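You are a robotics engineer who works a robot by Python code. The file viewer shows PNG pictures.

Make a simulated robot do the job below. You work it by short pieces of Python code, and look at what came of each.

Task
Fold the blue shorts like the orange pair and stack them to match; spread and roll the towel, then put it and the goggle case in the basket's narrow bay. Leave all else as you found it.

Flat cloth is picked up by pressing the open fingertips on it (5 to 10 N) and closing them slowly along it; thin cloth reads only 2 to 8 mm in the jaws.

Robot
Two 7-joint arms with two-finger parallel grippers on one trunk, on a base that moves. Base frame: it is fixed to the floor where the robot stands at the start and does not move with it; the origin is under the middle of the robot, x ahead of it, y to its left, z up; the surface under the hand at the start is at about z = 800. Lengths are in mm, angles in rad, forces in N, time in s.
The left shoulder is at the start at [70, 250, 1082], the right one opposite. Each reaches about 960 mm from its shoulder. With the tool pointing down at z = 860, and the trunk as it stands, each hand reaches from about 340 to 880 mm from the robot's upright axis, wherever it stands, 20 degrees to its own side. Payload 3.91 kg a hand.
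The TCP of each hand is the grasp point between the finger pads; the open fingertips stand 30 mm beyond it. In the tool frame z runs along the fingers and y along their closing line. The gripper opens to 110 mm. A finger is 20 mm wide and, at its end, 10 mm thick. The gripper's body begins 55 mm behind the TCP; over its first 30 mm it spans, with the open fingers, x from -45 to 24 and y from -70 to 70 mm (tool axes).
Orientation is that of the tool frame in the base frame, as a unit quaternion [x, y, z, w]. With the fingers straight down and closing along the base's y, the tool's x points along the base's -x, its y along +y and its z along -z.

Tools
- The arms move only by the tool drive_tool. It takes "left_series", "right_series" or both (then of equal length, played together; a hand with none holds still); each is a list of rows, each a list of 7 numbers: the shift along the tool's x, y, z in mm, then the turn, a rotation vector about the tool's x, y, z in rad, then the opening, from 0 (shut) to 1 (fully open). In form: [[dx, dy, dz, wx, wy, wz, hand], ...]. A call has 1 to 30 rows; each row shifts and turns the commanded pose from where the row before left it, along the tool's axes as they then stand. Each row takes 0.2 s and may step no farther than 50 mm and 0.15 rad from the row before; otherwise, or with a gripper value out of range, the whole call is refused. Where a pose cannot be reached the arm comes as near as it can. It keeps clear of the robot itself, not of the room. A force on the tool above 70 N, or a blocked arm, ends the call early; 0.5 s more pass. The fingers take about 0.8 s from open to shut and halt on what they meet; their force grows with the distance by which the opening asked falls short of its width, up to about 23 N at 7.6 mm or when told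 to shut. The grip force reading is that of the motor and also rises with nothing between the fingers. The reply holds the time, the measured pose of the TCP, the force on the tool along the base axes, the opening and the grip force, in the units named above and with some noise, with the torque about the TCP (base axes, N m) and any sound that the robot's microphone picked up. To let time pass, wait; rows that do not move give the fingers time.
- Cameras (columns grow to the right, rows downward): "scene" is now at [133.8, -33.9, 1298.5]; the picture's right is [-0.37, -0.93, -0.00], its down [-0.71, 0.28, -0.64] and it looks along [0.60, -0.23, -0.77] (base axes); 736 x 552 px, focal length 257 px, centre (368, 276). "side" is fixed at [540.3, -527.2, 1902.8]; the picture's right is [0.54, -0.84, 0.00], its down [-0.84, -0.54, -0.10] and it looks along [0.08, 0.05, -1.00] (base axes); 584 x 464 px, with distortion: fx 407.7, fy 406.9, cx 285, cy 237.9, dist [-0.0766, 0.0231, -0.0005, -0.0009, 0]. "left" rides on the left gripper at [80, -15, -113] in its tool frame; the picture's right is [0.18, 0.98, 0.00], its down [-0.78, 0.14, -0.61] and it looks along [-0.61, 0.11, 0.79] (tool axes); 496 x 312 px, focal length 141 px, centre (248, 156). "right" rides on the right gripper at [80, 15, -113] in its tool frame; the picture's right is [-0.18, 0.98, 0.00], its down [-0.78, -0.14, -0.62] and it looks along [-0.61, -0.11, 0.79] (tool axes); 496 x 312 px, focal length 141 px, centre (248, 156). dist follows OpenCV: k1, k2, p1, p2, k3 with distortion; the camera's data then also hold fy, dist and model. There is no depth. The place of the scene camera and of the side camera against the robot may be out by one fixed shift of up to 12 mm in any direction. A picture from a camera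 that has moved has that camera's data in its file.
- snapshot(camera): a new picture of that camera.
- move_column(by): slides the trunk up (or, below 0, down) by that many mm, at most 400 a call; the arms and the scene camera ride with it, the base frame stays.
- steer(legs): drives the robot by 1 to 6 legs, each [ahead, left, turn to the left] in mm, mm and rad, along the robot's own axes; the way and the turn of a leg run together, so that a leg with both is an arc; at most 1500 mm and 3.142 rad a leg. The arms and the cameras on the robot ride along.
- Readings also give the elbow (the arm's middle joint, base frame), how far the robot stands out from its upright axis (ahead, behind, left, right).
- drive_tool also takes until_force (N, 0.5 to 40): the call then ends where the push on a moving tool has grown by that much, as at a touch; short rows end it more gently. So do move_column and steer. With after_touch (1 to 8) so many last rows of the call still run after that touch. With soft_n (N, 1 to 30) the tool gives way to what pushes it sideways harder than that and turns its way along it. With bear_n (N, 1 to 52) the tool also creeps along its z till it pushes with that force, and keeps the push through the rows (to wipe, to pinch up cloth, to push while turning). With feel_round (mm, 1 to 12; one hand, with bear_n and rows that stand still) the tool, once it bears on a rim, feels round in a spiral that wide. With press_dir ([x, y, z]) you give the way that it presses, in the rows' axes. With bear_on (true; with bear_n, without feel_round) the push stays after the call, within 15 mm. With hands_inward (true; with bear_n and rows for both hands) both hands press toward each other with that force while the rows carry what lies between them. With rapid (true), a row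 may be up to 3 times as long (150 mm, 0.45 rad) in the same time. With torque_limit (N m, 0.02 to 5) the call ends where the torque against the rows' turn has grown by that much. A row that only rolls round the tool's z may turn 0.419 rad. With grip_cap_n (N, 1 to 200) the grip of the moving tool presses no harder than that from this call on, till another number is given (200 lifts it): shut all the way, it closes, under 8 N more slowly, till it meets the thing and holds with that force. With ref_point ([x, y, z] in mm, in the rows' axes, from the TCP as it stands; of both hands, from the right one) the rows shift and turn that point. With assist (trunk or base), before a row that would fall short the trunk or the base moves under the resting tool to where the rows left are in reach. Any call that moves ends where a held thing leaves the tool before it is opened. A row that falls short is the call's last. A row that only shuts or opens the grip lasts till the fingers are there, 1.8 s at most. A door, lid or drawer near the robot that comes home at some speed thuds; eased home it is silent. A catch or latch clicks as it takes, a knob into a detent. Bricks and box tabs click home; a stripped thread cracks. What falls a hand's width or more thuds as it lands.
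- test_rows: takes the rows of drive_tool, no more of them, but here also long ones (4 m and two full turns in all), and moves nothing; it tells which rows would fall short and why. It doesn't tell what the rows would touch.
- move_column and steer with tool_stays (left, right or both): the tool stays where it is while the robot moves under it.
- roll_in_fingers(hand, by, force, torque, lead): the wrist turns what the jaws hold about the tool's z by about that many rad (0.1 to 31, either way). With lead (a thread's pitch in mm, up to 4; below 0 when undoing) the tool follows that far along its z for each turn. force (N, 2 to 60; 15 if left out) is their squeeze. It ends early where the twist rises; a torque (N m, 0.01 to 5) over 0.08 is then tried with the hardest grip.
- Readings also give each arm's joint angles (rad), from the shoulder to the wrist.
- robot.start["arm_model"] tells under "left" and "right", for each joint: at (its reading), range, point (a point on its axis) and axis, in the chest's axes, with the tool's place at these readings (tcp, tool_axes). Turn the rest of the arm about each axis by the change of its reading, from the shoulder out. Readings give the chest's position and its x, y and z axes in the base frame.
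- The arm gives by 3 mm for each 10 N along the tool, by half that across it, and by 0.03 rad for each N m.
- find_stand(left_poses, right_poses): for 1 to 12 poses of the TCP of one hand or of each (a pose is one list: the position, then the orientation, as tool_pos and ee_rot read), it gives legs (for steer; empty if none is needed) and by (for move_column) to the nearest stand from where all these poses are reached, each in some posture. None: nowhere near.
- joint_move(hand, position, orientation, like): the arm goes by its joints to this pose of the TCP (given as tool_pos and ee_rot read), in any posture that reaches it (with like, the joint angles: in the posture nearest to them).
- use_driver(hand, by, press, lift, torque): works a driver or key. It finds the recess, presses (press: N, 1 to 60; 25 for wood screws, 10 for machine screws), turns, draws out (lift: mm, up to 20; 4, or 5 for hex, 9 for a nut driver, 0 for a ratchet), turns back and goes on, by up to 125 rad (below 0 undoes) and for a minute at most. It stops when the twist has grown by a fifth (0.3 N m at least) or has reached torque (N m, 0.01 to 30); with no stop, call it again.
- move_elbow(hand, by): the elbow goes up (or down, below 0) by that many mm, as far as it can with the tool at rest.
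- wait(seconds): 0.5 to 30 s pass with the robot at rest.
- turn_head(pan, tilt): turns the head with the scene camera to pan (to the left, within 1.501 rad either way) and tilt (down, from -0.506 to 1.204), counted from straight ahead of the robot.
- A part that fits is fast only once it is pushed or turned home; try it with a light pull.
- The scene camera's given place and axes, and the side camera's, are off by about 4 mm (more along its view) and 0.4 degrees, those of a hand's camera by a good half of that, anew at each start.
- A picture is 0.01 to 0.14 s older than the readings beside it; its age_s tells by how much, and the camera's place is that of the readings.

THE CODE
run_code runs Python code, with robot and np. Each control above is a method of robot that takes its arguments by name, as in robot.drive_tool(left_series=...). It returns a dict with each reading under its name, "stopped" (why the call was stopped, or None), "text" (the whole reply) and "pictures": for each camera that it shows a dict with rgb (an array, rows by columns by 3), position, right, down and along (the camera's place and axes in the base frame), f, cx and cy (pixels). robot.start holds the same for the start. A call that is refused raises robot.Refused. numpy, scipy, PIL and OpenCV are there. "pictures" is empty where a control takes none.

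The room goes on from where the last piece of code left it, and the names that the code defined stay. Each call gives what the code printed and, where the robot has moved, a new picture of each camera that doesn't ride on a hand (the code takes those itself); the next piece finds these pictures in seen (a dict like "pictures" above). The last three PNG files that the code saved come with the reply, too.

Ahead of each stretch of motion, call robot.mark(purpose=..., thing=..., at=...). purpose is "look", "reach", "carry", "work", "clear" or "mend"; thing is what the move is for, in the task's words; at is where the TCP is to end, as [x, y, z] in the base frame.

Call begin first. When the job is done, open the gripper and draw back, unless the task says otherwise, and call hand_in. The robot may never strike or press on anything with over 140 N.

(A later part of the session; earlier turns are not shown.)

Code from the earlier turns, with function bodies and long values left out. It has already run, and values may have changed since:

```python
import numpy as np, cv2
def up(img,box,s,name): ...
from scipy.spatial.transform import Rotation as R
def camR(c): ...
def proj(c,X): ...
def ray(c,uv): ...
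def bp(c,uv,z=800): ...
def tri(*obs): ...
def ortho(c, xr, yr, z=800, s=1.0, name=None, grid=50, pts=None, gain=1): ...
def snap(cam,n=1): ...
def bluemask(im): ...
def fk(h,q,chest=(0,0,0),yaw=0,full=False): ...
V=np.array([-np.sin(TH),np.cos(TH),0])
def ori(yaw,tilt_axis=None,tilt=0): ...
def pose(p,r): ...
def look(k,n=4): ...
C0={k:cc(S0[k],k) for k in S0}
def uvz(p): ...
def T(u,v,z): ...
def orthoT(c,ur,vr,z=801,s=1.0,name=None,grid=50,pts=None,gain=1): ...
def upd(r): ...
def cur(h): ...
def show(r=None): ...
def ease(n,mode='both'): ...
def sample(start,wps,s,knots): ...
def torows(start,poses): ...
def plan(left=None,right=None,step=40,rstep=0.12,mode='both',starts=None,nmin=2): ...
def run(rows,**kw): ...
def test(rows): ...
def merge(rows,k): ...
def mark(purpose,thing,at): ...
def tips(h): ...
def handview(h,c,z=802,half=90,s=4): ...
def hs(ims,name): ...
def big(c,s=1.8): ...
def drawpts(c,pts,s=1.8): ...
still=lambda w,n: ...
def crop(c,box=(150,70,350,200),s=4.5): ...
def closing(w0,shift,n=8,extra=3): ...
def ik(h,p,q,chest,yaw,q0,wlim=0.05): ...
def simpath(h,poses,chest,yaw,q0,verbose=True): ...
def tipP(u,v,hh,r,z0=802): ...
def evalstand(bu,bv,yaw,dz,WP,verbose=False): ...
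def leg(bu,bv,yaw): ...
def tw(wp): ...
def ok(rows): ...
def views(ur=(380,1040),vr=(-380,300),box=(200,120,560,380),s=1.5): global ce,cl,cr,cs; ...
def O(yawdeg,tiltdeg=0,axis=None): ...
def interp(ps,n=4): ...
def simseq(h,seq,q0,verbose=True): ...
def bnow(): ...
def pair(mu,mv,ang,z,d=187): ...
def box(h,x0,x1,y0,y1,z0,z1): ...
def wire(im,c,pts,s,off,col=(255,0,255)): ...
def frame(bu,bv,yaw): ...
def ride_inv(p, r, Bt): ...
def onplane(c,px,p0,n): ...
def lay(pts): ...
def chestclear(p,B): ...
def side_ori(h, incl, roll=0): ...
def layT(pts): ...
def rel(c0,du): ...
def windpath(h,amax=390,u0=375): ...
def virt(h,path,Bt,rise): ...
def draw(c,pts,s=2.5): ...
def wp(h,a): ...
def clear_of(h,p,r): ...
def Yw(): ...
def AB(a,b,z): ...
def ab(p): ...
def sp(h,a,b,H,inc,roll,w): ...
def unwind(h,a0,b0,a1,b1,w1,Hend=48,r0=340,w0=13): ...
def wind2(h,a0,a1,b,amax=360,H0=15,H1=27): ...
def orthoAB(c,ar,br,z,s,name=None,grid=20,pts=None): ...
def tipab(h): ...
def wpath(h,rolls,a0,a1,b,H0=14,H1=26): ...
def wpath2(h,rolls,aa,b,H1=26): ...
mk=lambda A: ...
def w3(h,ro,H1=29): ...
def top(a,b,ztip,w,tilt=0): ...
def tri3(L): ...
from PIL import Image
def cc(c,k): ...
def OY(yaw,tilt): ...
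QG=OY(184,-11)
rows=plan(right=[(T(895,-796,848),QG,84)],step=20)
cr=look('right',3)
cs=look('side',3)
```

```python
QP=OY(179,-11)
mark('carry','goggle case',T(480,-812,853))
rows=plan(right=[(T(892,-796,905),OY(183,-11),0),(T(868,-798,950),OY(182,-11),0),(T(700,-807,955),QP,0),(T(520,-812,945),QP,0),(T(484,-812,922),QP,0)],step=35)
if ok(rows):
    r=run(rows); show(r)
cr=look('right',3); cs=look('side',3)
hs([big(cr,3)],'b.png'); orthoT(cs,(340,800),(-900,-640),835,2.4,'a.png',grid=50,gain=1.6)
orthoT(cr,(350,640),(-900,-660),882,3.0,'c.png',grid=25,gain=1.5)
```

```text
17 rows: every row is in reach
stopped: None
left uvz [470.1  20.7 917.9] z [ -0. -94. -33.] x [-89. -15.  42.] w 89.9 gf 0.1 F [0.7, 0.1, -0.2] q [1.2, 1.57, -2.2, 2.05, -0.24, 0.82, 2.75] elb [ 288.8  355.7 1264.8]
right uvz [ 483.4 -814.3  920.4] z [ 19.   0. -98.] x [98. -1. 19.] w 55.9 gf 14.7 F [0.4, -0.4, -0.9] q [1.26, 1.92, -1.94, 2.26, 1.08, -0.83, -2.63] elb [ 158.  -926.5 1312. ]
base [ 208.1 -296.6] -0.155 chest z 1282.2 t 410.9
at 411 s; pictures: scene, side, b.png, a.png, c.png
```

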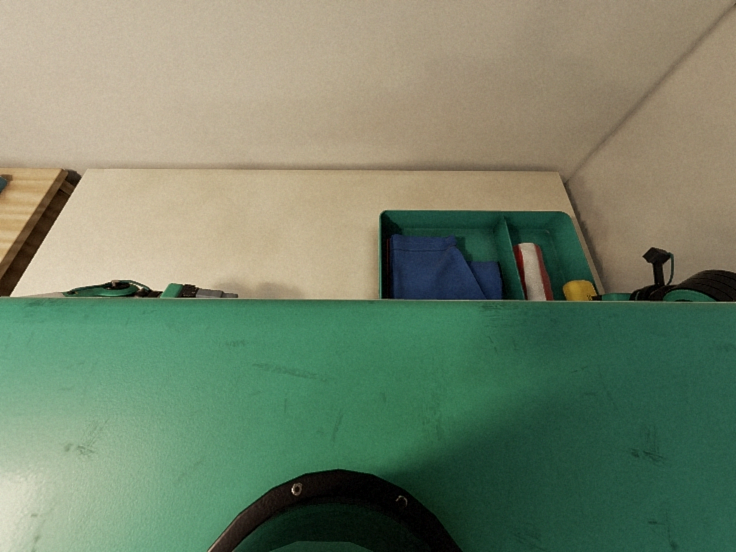

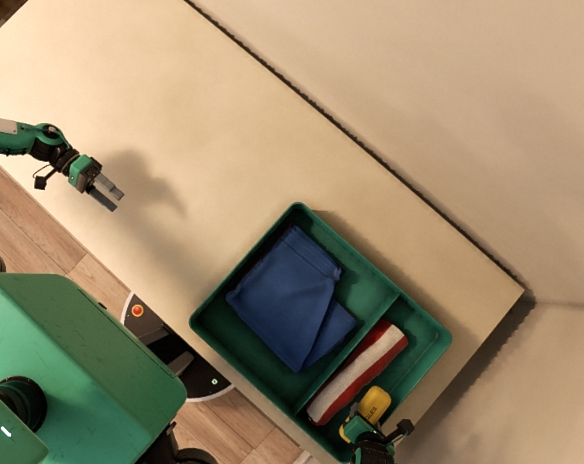

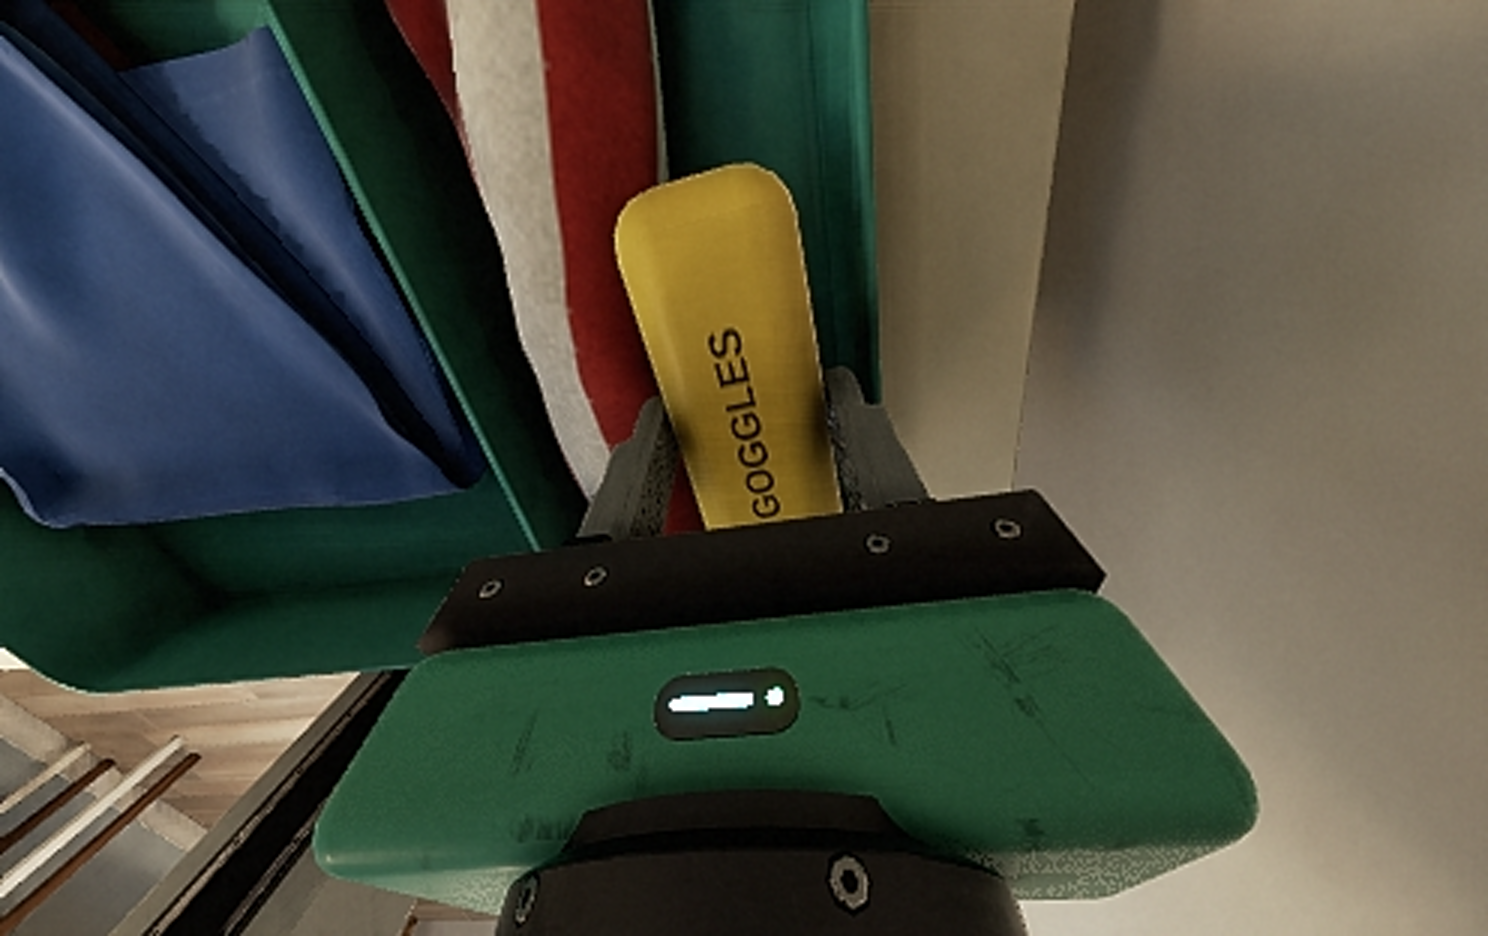

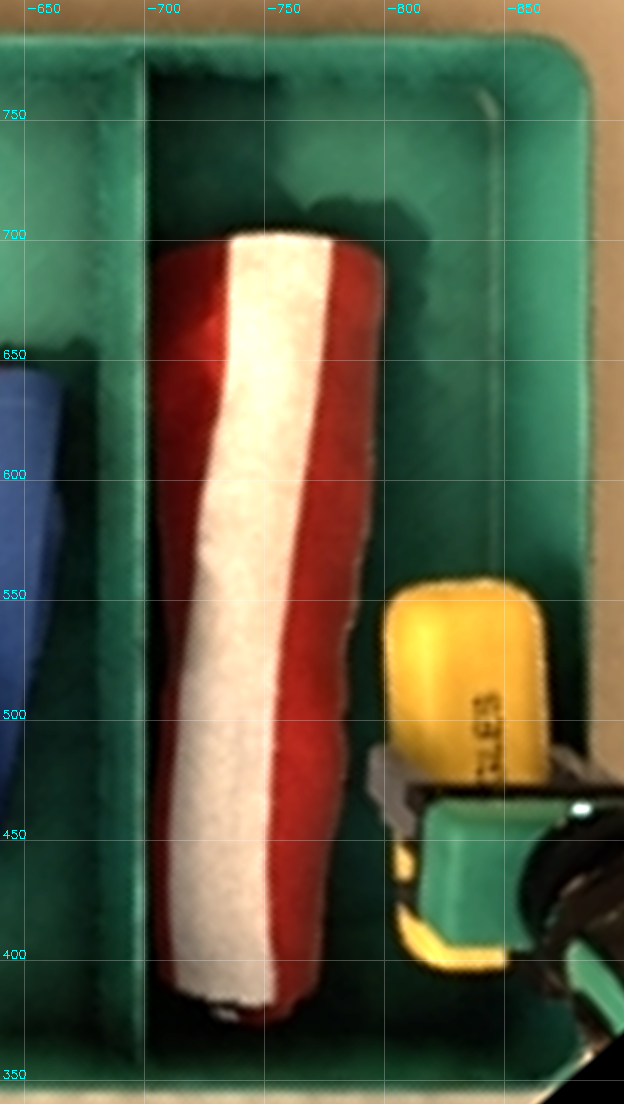

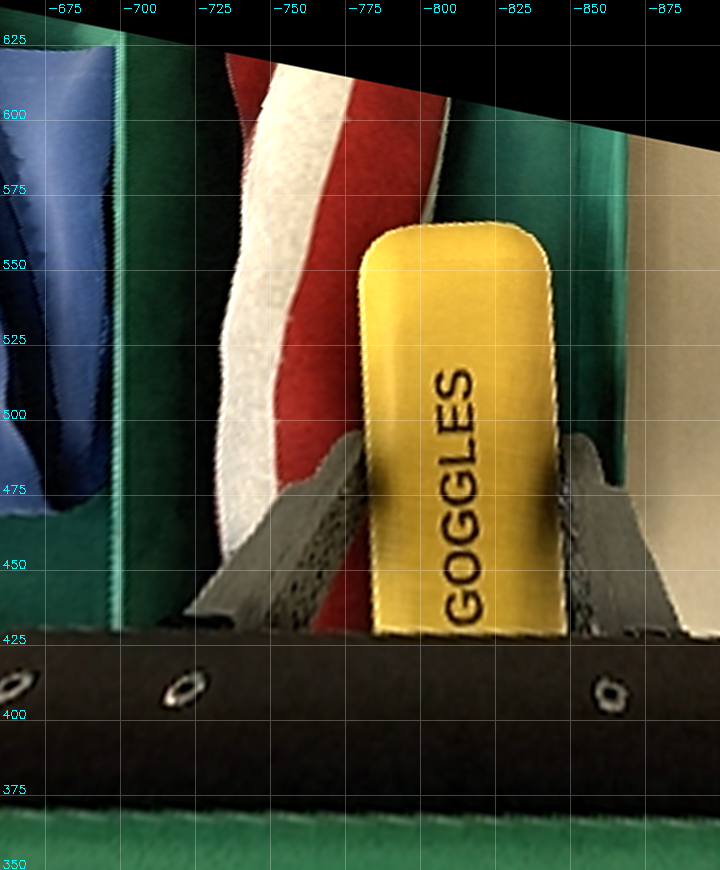

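```python
cr=look('right',6); cs=look('side',6)
print(uvz(cr['position']), uvz(cs['position']))
orthoT(cr,(440,660),(-900,-740),806,5.0,'a.png',grid=10,gain=2.2)
orthoT(cr,(420,620),(-900,-740),882,5.0,'b.png',grid=10,gain=2.0)
orthoT(cs,(380,620),(-900,-720),900,4.5,'c.png',grid=10,gain=1.5)
```

```text
[ 539.5 -829.8 1046.2] [ 607.7 -446.6 1902.8]
at 411 s; pictures: a.png, b.png, c.png
```

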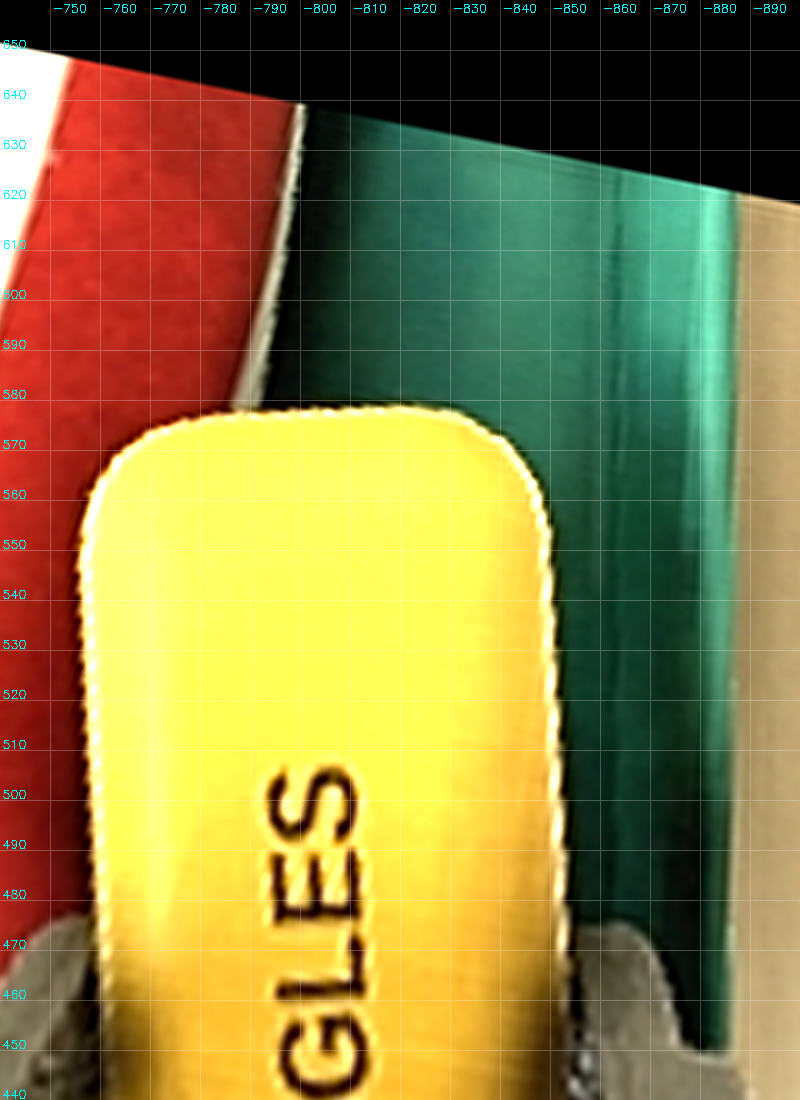

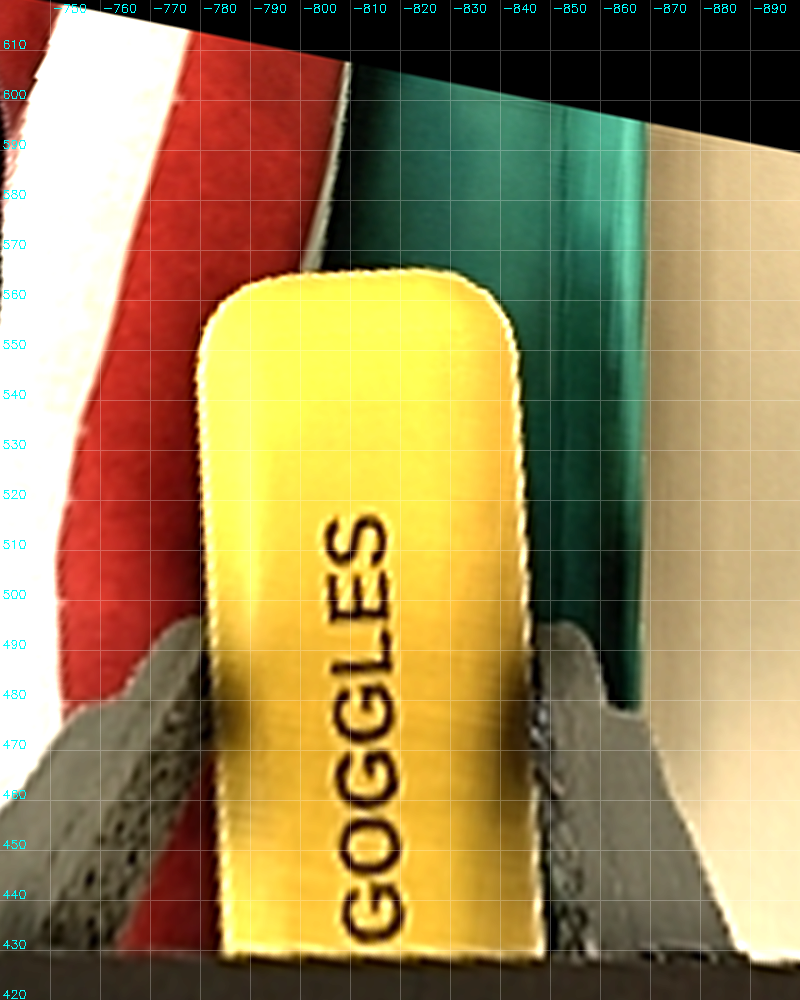

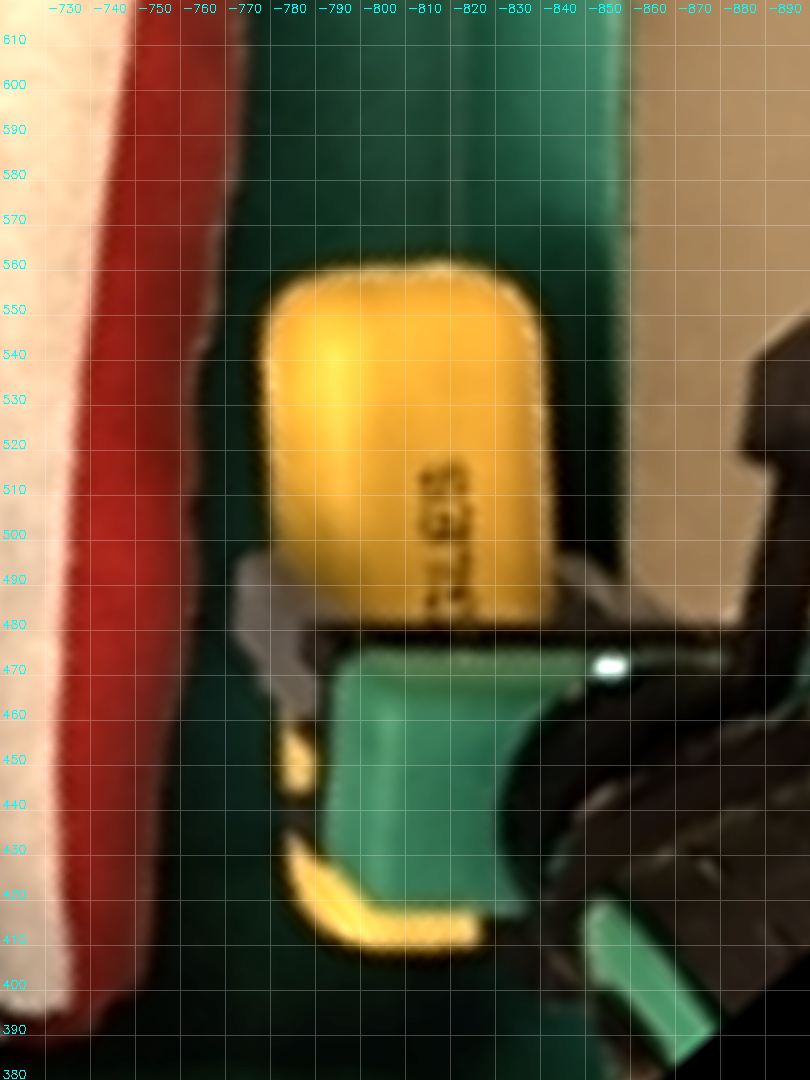

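```python
QP=OY(177,-11)
mark('carry','goggle case',T(460,-810,852))
rows=plan(right=[(T(466,-811,895),QP,0),(T(461,-810.5,870),QP,0),(T(460,-810,850),QP,0)],step=12)
if ok(rows):
    r=run(rows,until_force=5); show(r)
cr=look('right',3); cs=look('side',3)
hs([big(cr,3)],'b.png'); orthoT(cs,(340,800),(-900,-640),835,2.4,'a.png',grid=50,gain=1.6)
```

```text
9 rows: every row is in reach
stopped: None
left uvz [469.9  20.9 917.9] z [ -0. -94. -33.] x [-89. -15.  42.] w 89.9 gf 0.0 F [0.7, 0.2, -0.2] q [1.2, 1.57, -2.2, 2.05, -0.24, 0.82, 2.75] elb [ 287.8  355.4 1264.9]
right uvz [ 459.9 -810.   851.5] z [ 19.  -1. -98.] x [98. -6. 19.] w 55.8 gf 14.9 F [0.2, -0.1, 1.5] q [1.25, 1.82, -2.16, 2.19, 0.83, -0.67, -2.39] elb [ 189.7 -935.8 1297.9]
base [ 208.1 -296.6] -0.155 chest z 1281.8 t 414.6
at 415 s; pictures: scene, side, b.png, a.png
```

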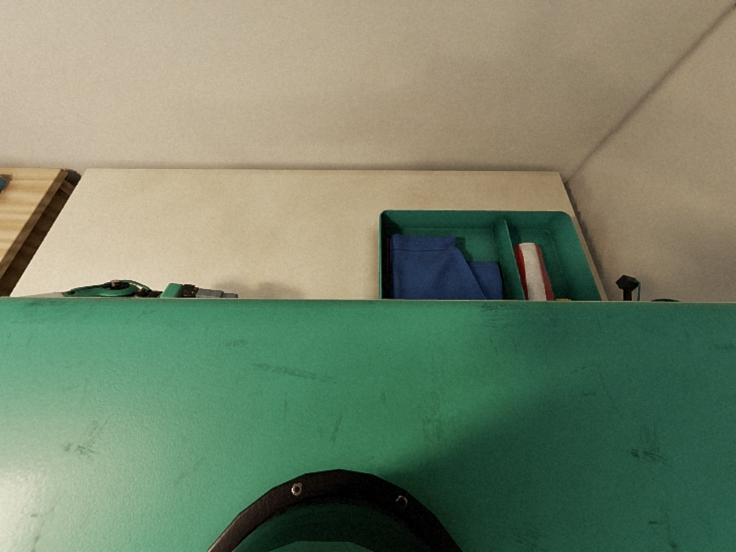

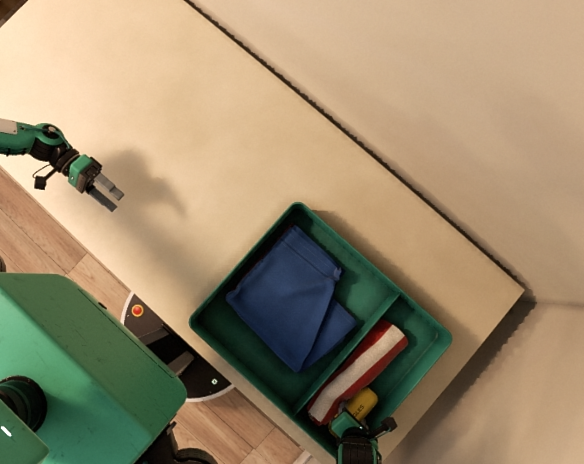

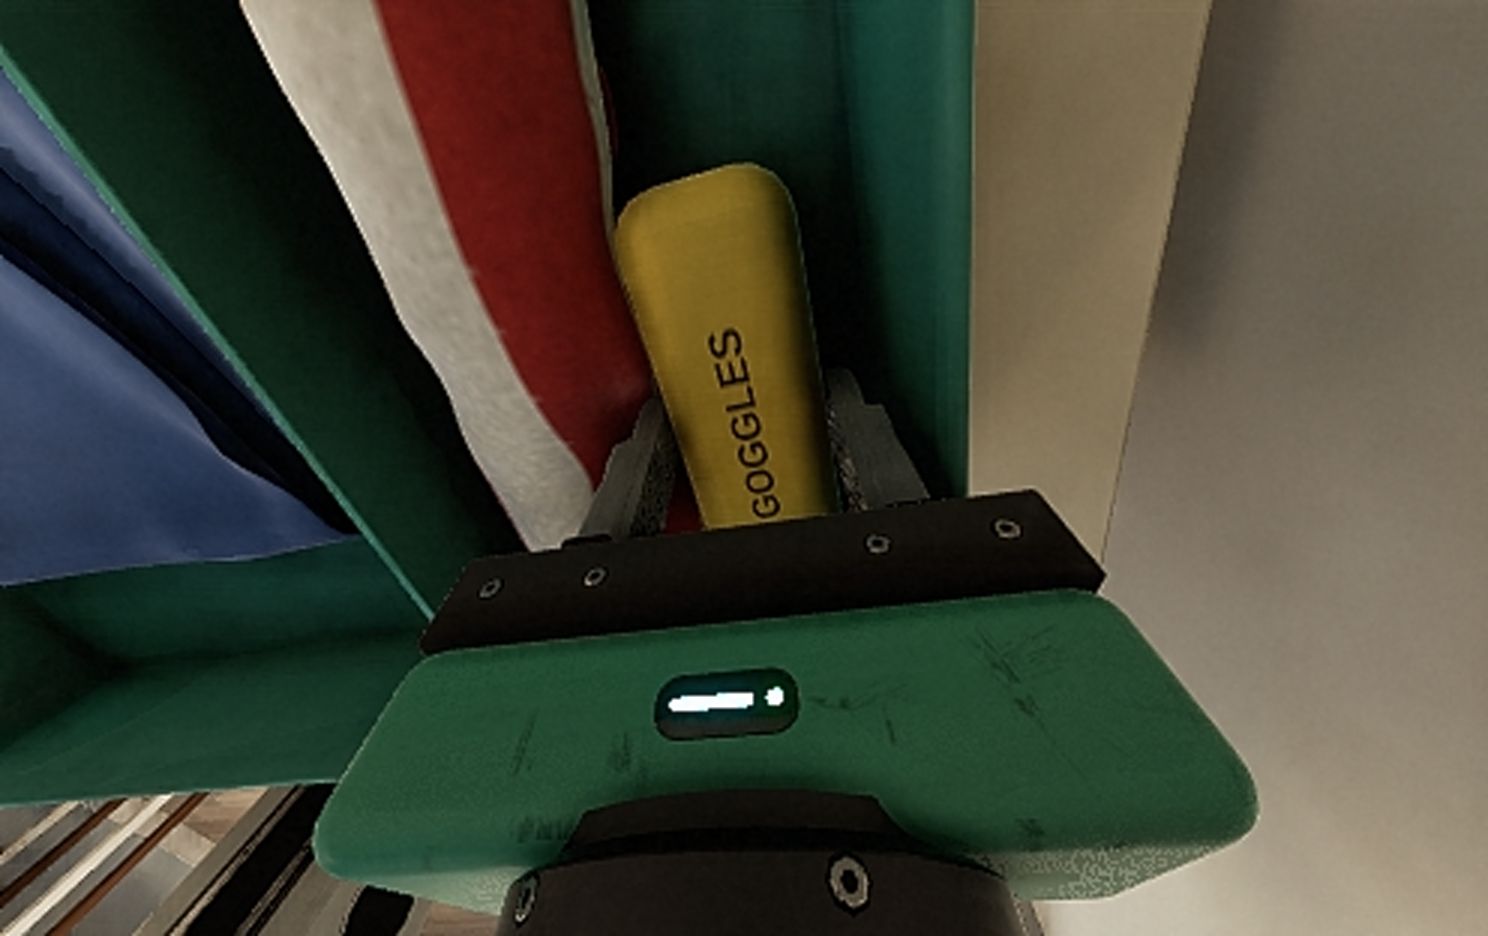

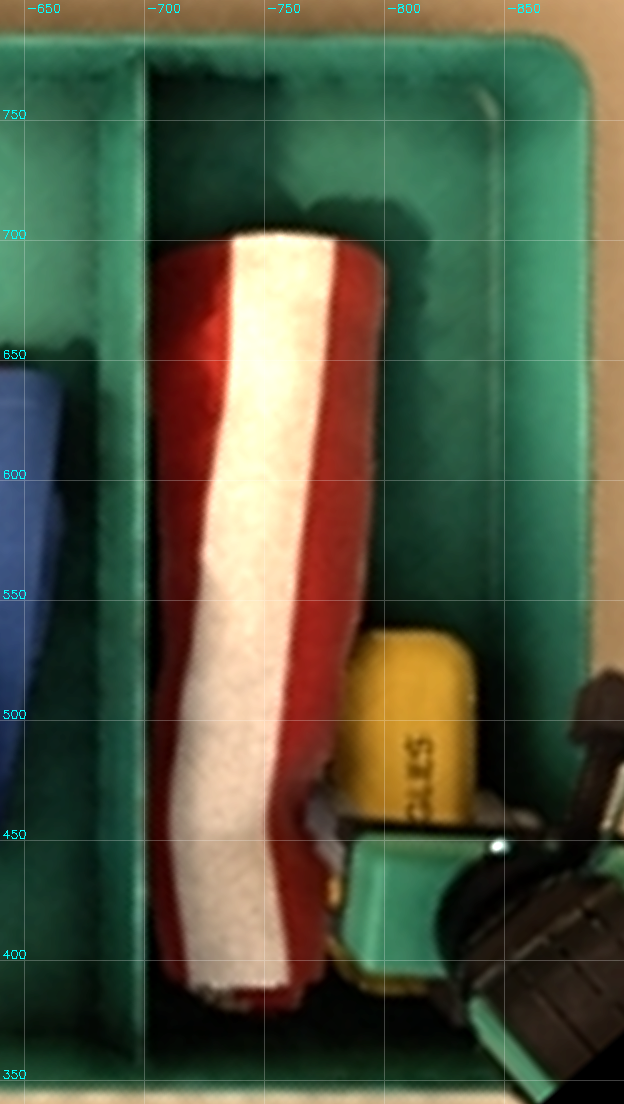

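```python
mark('clear','goggle case',T(425,-790,1000))
p0,q0,_=cur('right')
rows=plan(right=[(T(455,-809,890),QP,64),(T(449,-808,930),QP,66),(T(425,-790,1000),OY(178,-8),100)],step=22,starts={'right':(p0,q0,64)})
rows['right_series']=[[0,0,0,0,0,0,64/110]]*2+rows['right_series']
if ok(rows):
    r=run(rows,grip_cap_n=200); show(r)
cr=look('right',3); cs=look('side',4)
hs([big(cr,3)],'b.png'); orthoT(cs,(330,830),(-920,-280),830,2.0,'a.png',grid=50,gain=1.5)
```

```text
11 rows: every row is in reach
stopped: None
left uvz [469.8  20.9 918. ] z [ -0. -94. -33.] x [-89. -15.  42.] w 89.9 gf 0.0 F [0.5, 0.4, -0.2] q [1.2, 1.57, -2.2, 2.05, -0.24, 0.82, 2.74] elb [ 288.9  355.7 1265.1]
right uvz [ 425.2 -789.7  999.4] z [ 13.  -1. -99.] x [99. -3. 13.] w 101.0 gf 0.1 F [0.2, -0.2, 0.1] q [1.21, 2.15, -1.74, 2.48, 1.24, -1.0, -2.71] elb [  82.1 -889.2 1351. ]
base [ 208.1 -296.6] -0.155 chest z 1282.4 t 417.7
at 418 s; pictures: scene, side, b.png, a.png
```

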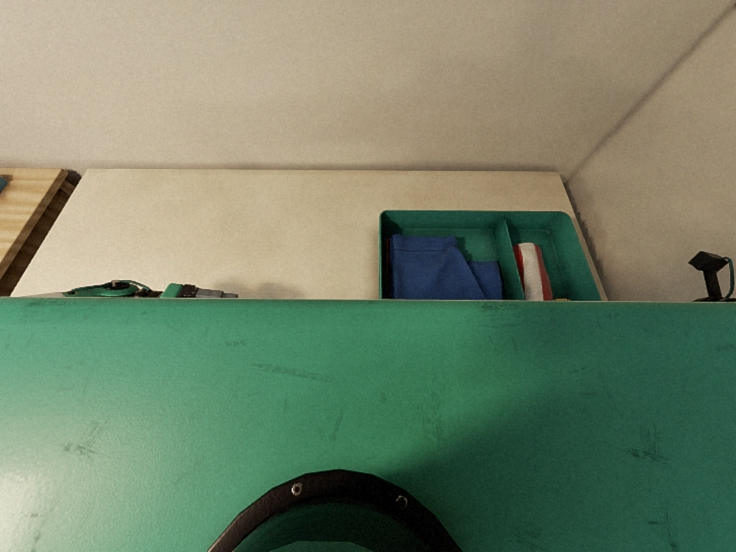

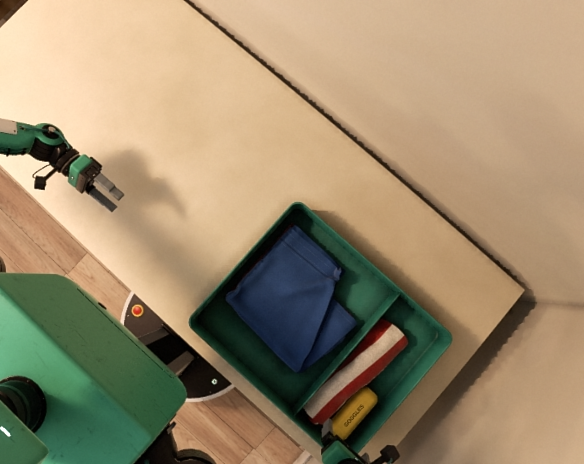

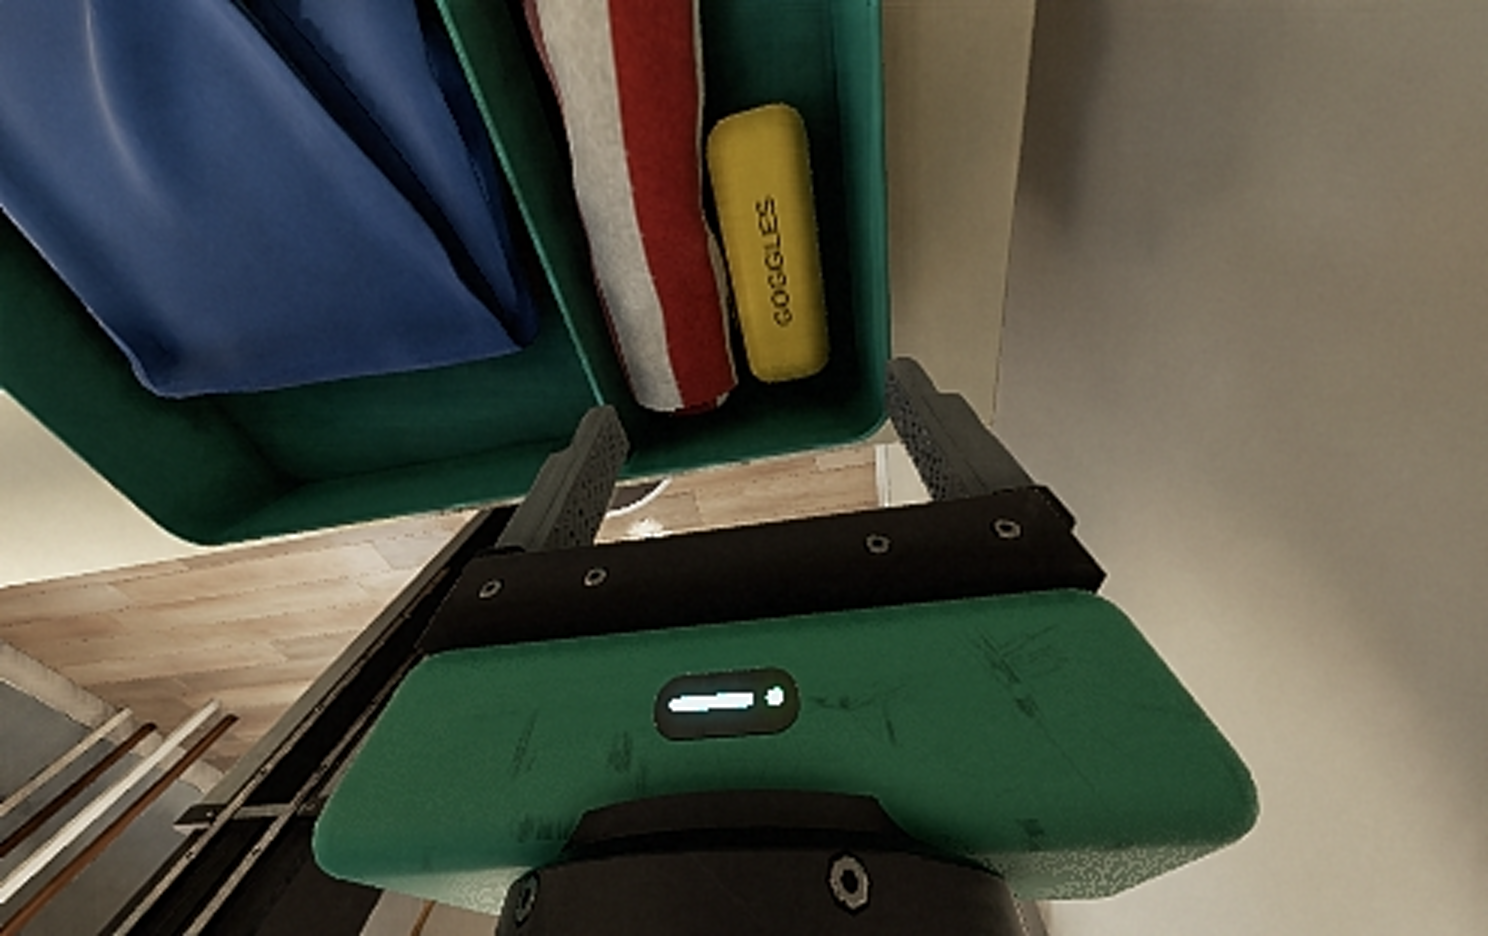

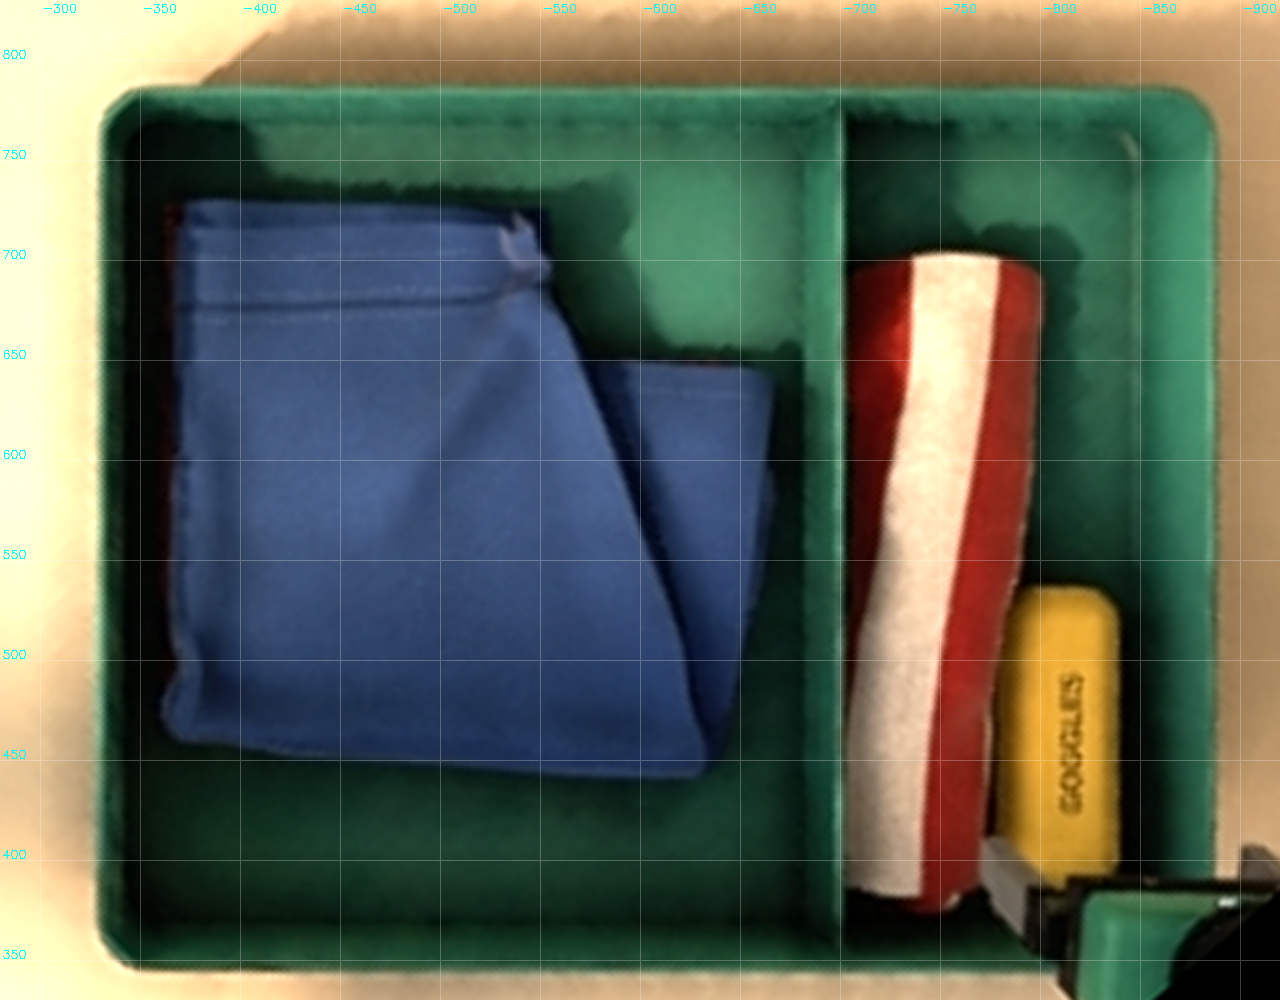

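```python
cs=look('side',6)
orthoT(C0['side'],(330,830),(-920,-280),830,1.4,'a.png',grid=50,gain=1.3)
A=np.array(Image.open('a.png').convert('RGB'))
orthoT(cs,(330,830),(-920,-280),830,1.4,'a.png',grid=50,gain=1.3)
B=np.array(Image.open('a.png').convert('RGB'))
Image.fromarray(np.hstack([A,B])).save('a.png')
hs([big(C0['side'],1.5),big(cs,1.5)],'b.png')
cr=look('right',6)
hs([crop(cr,(160,0,320,150),7)],'c.png')
```

```text
at 418 s; pictures: a.png, b.png, c.png
```

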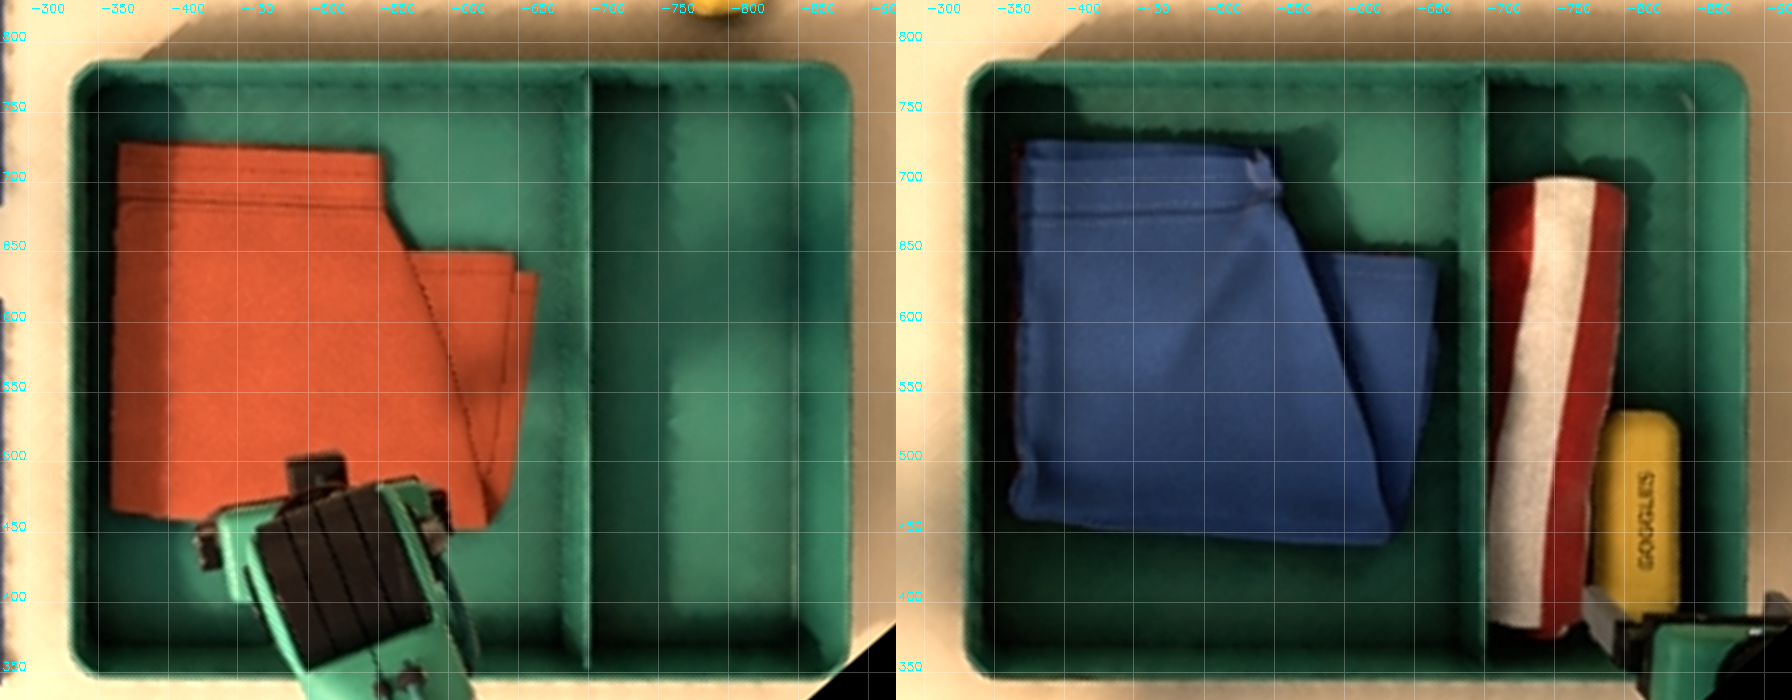

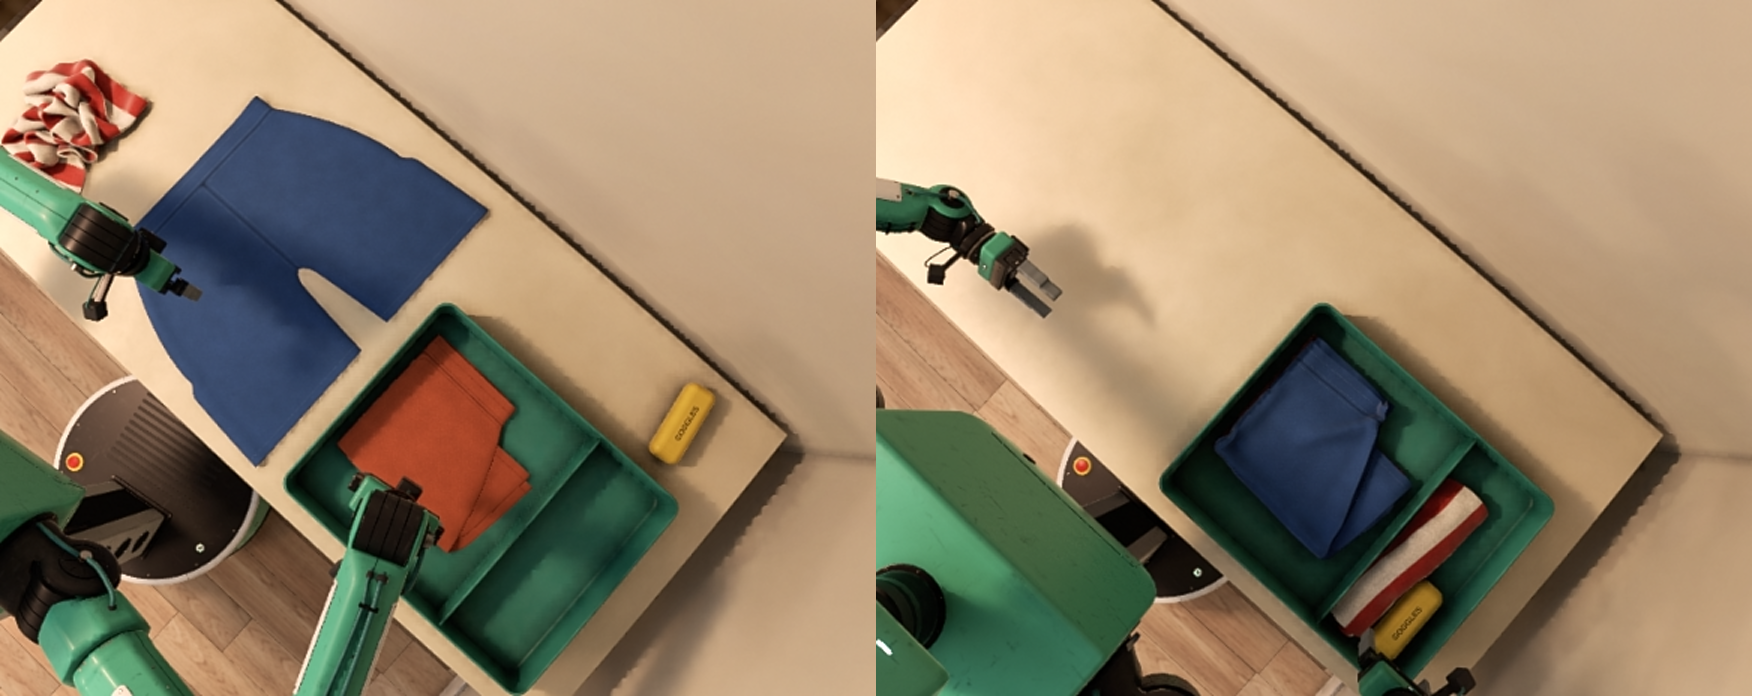

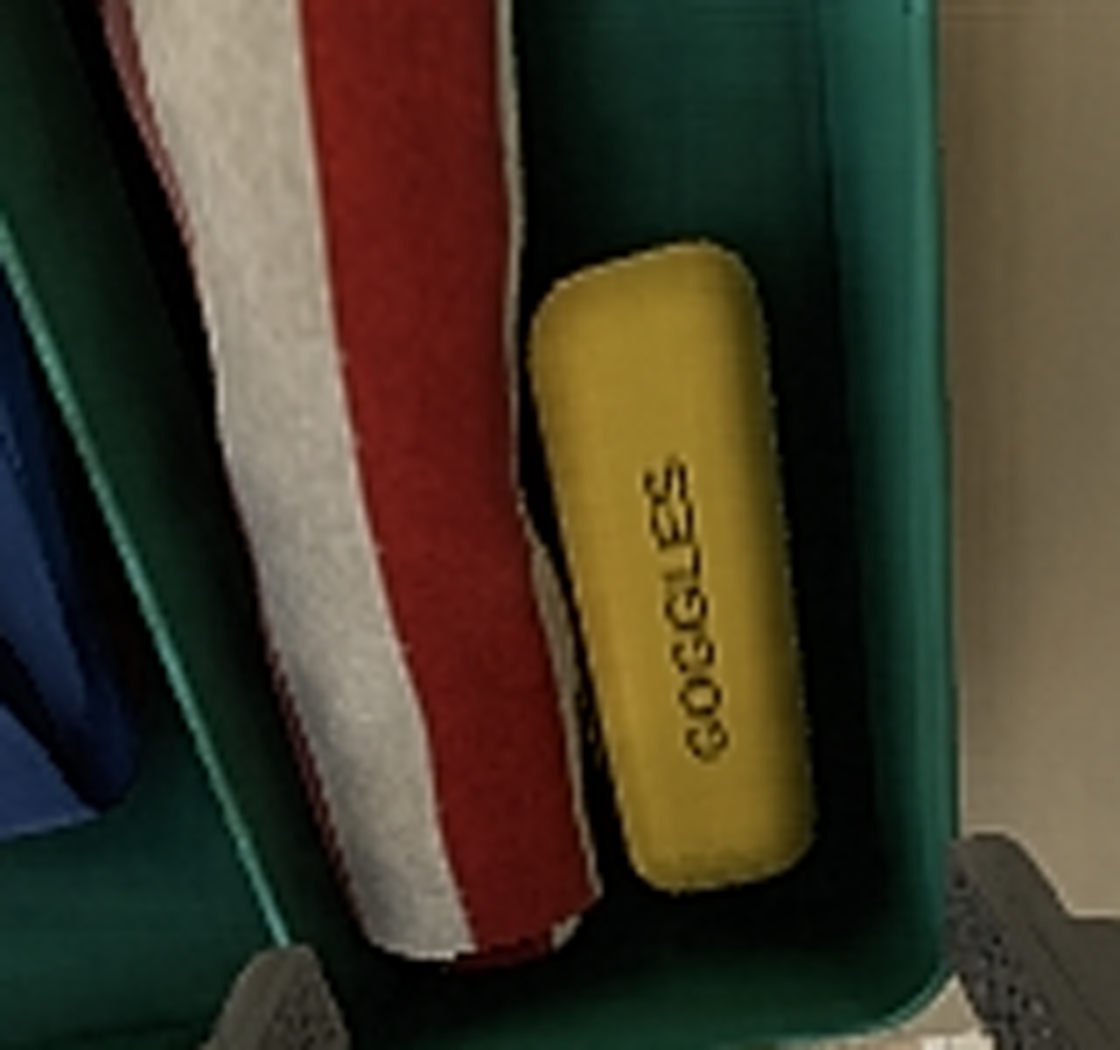

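Request:
hand_in()

```text
Handed in.
```

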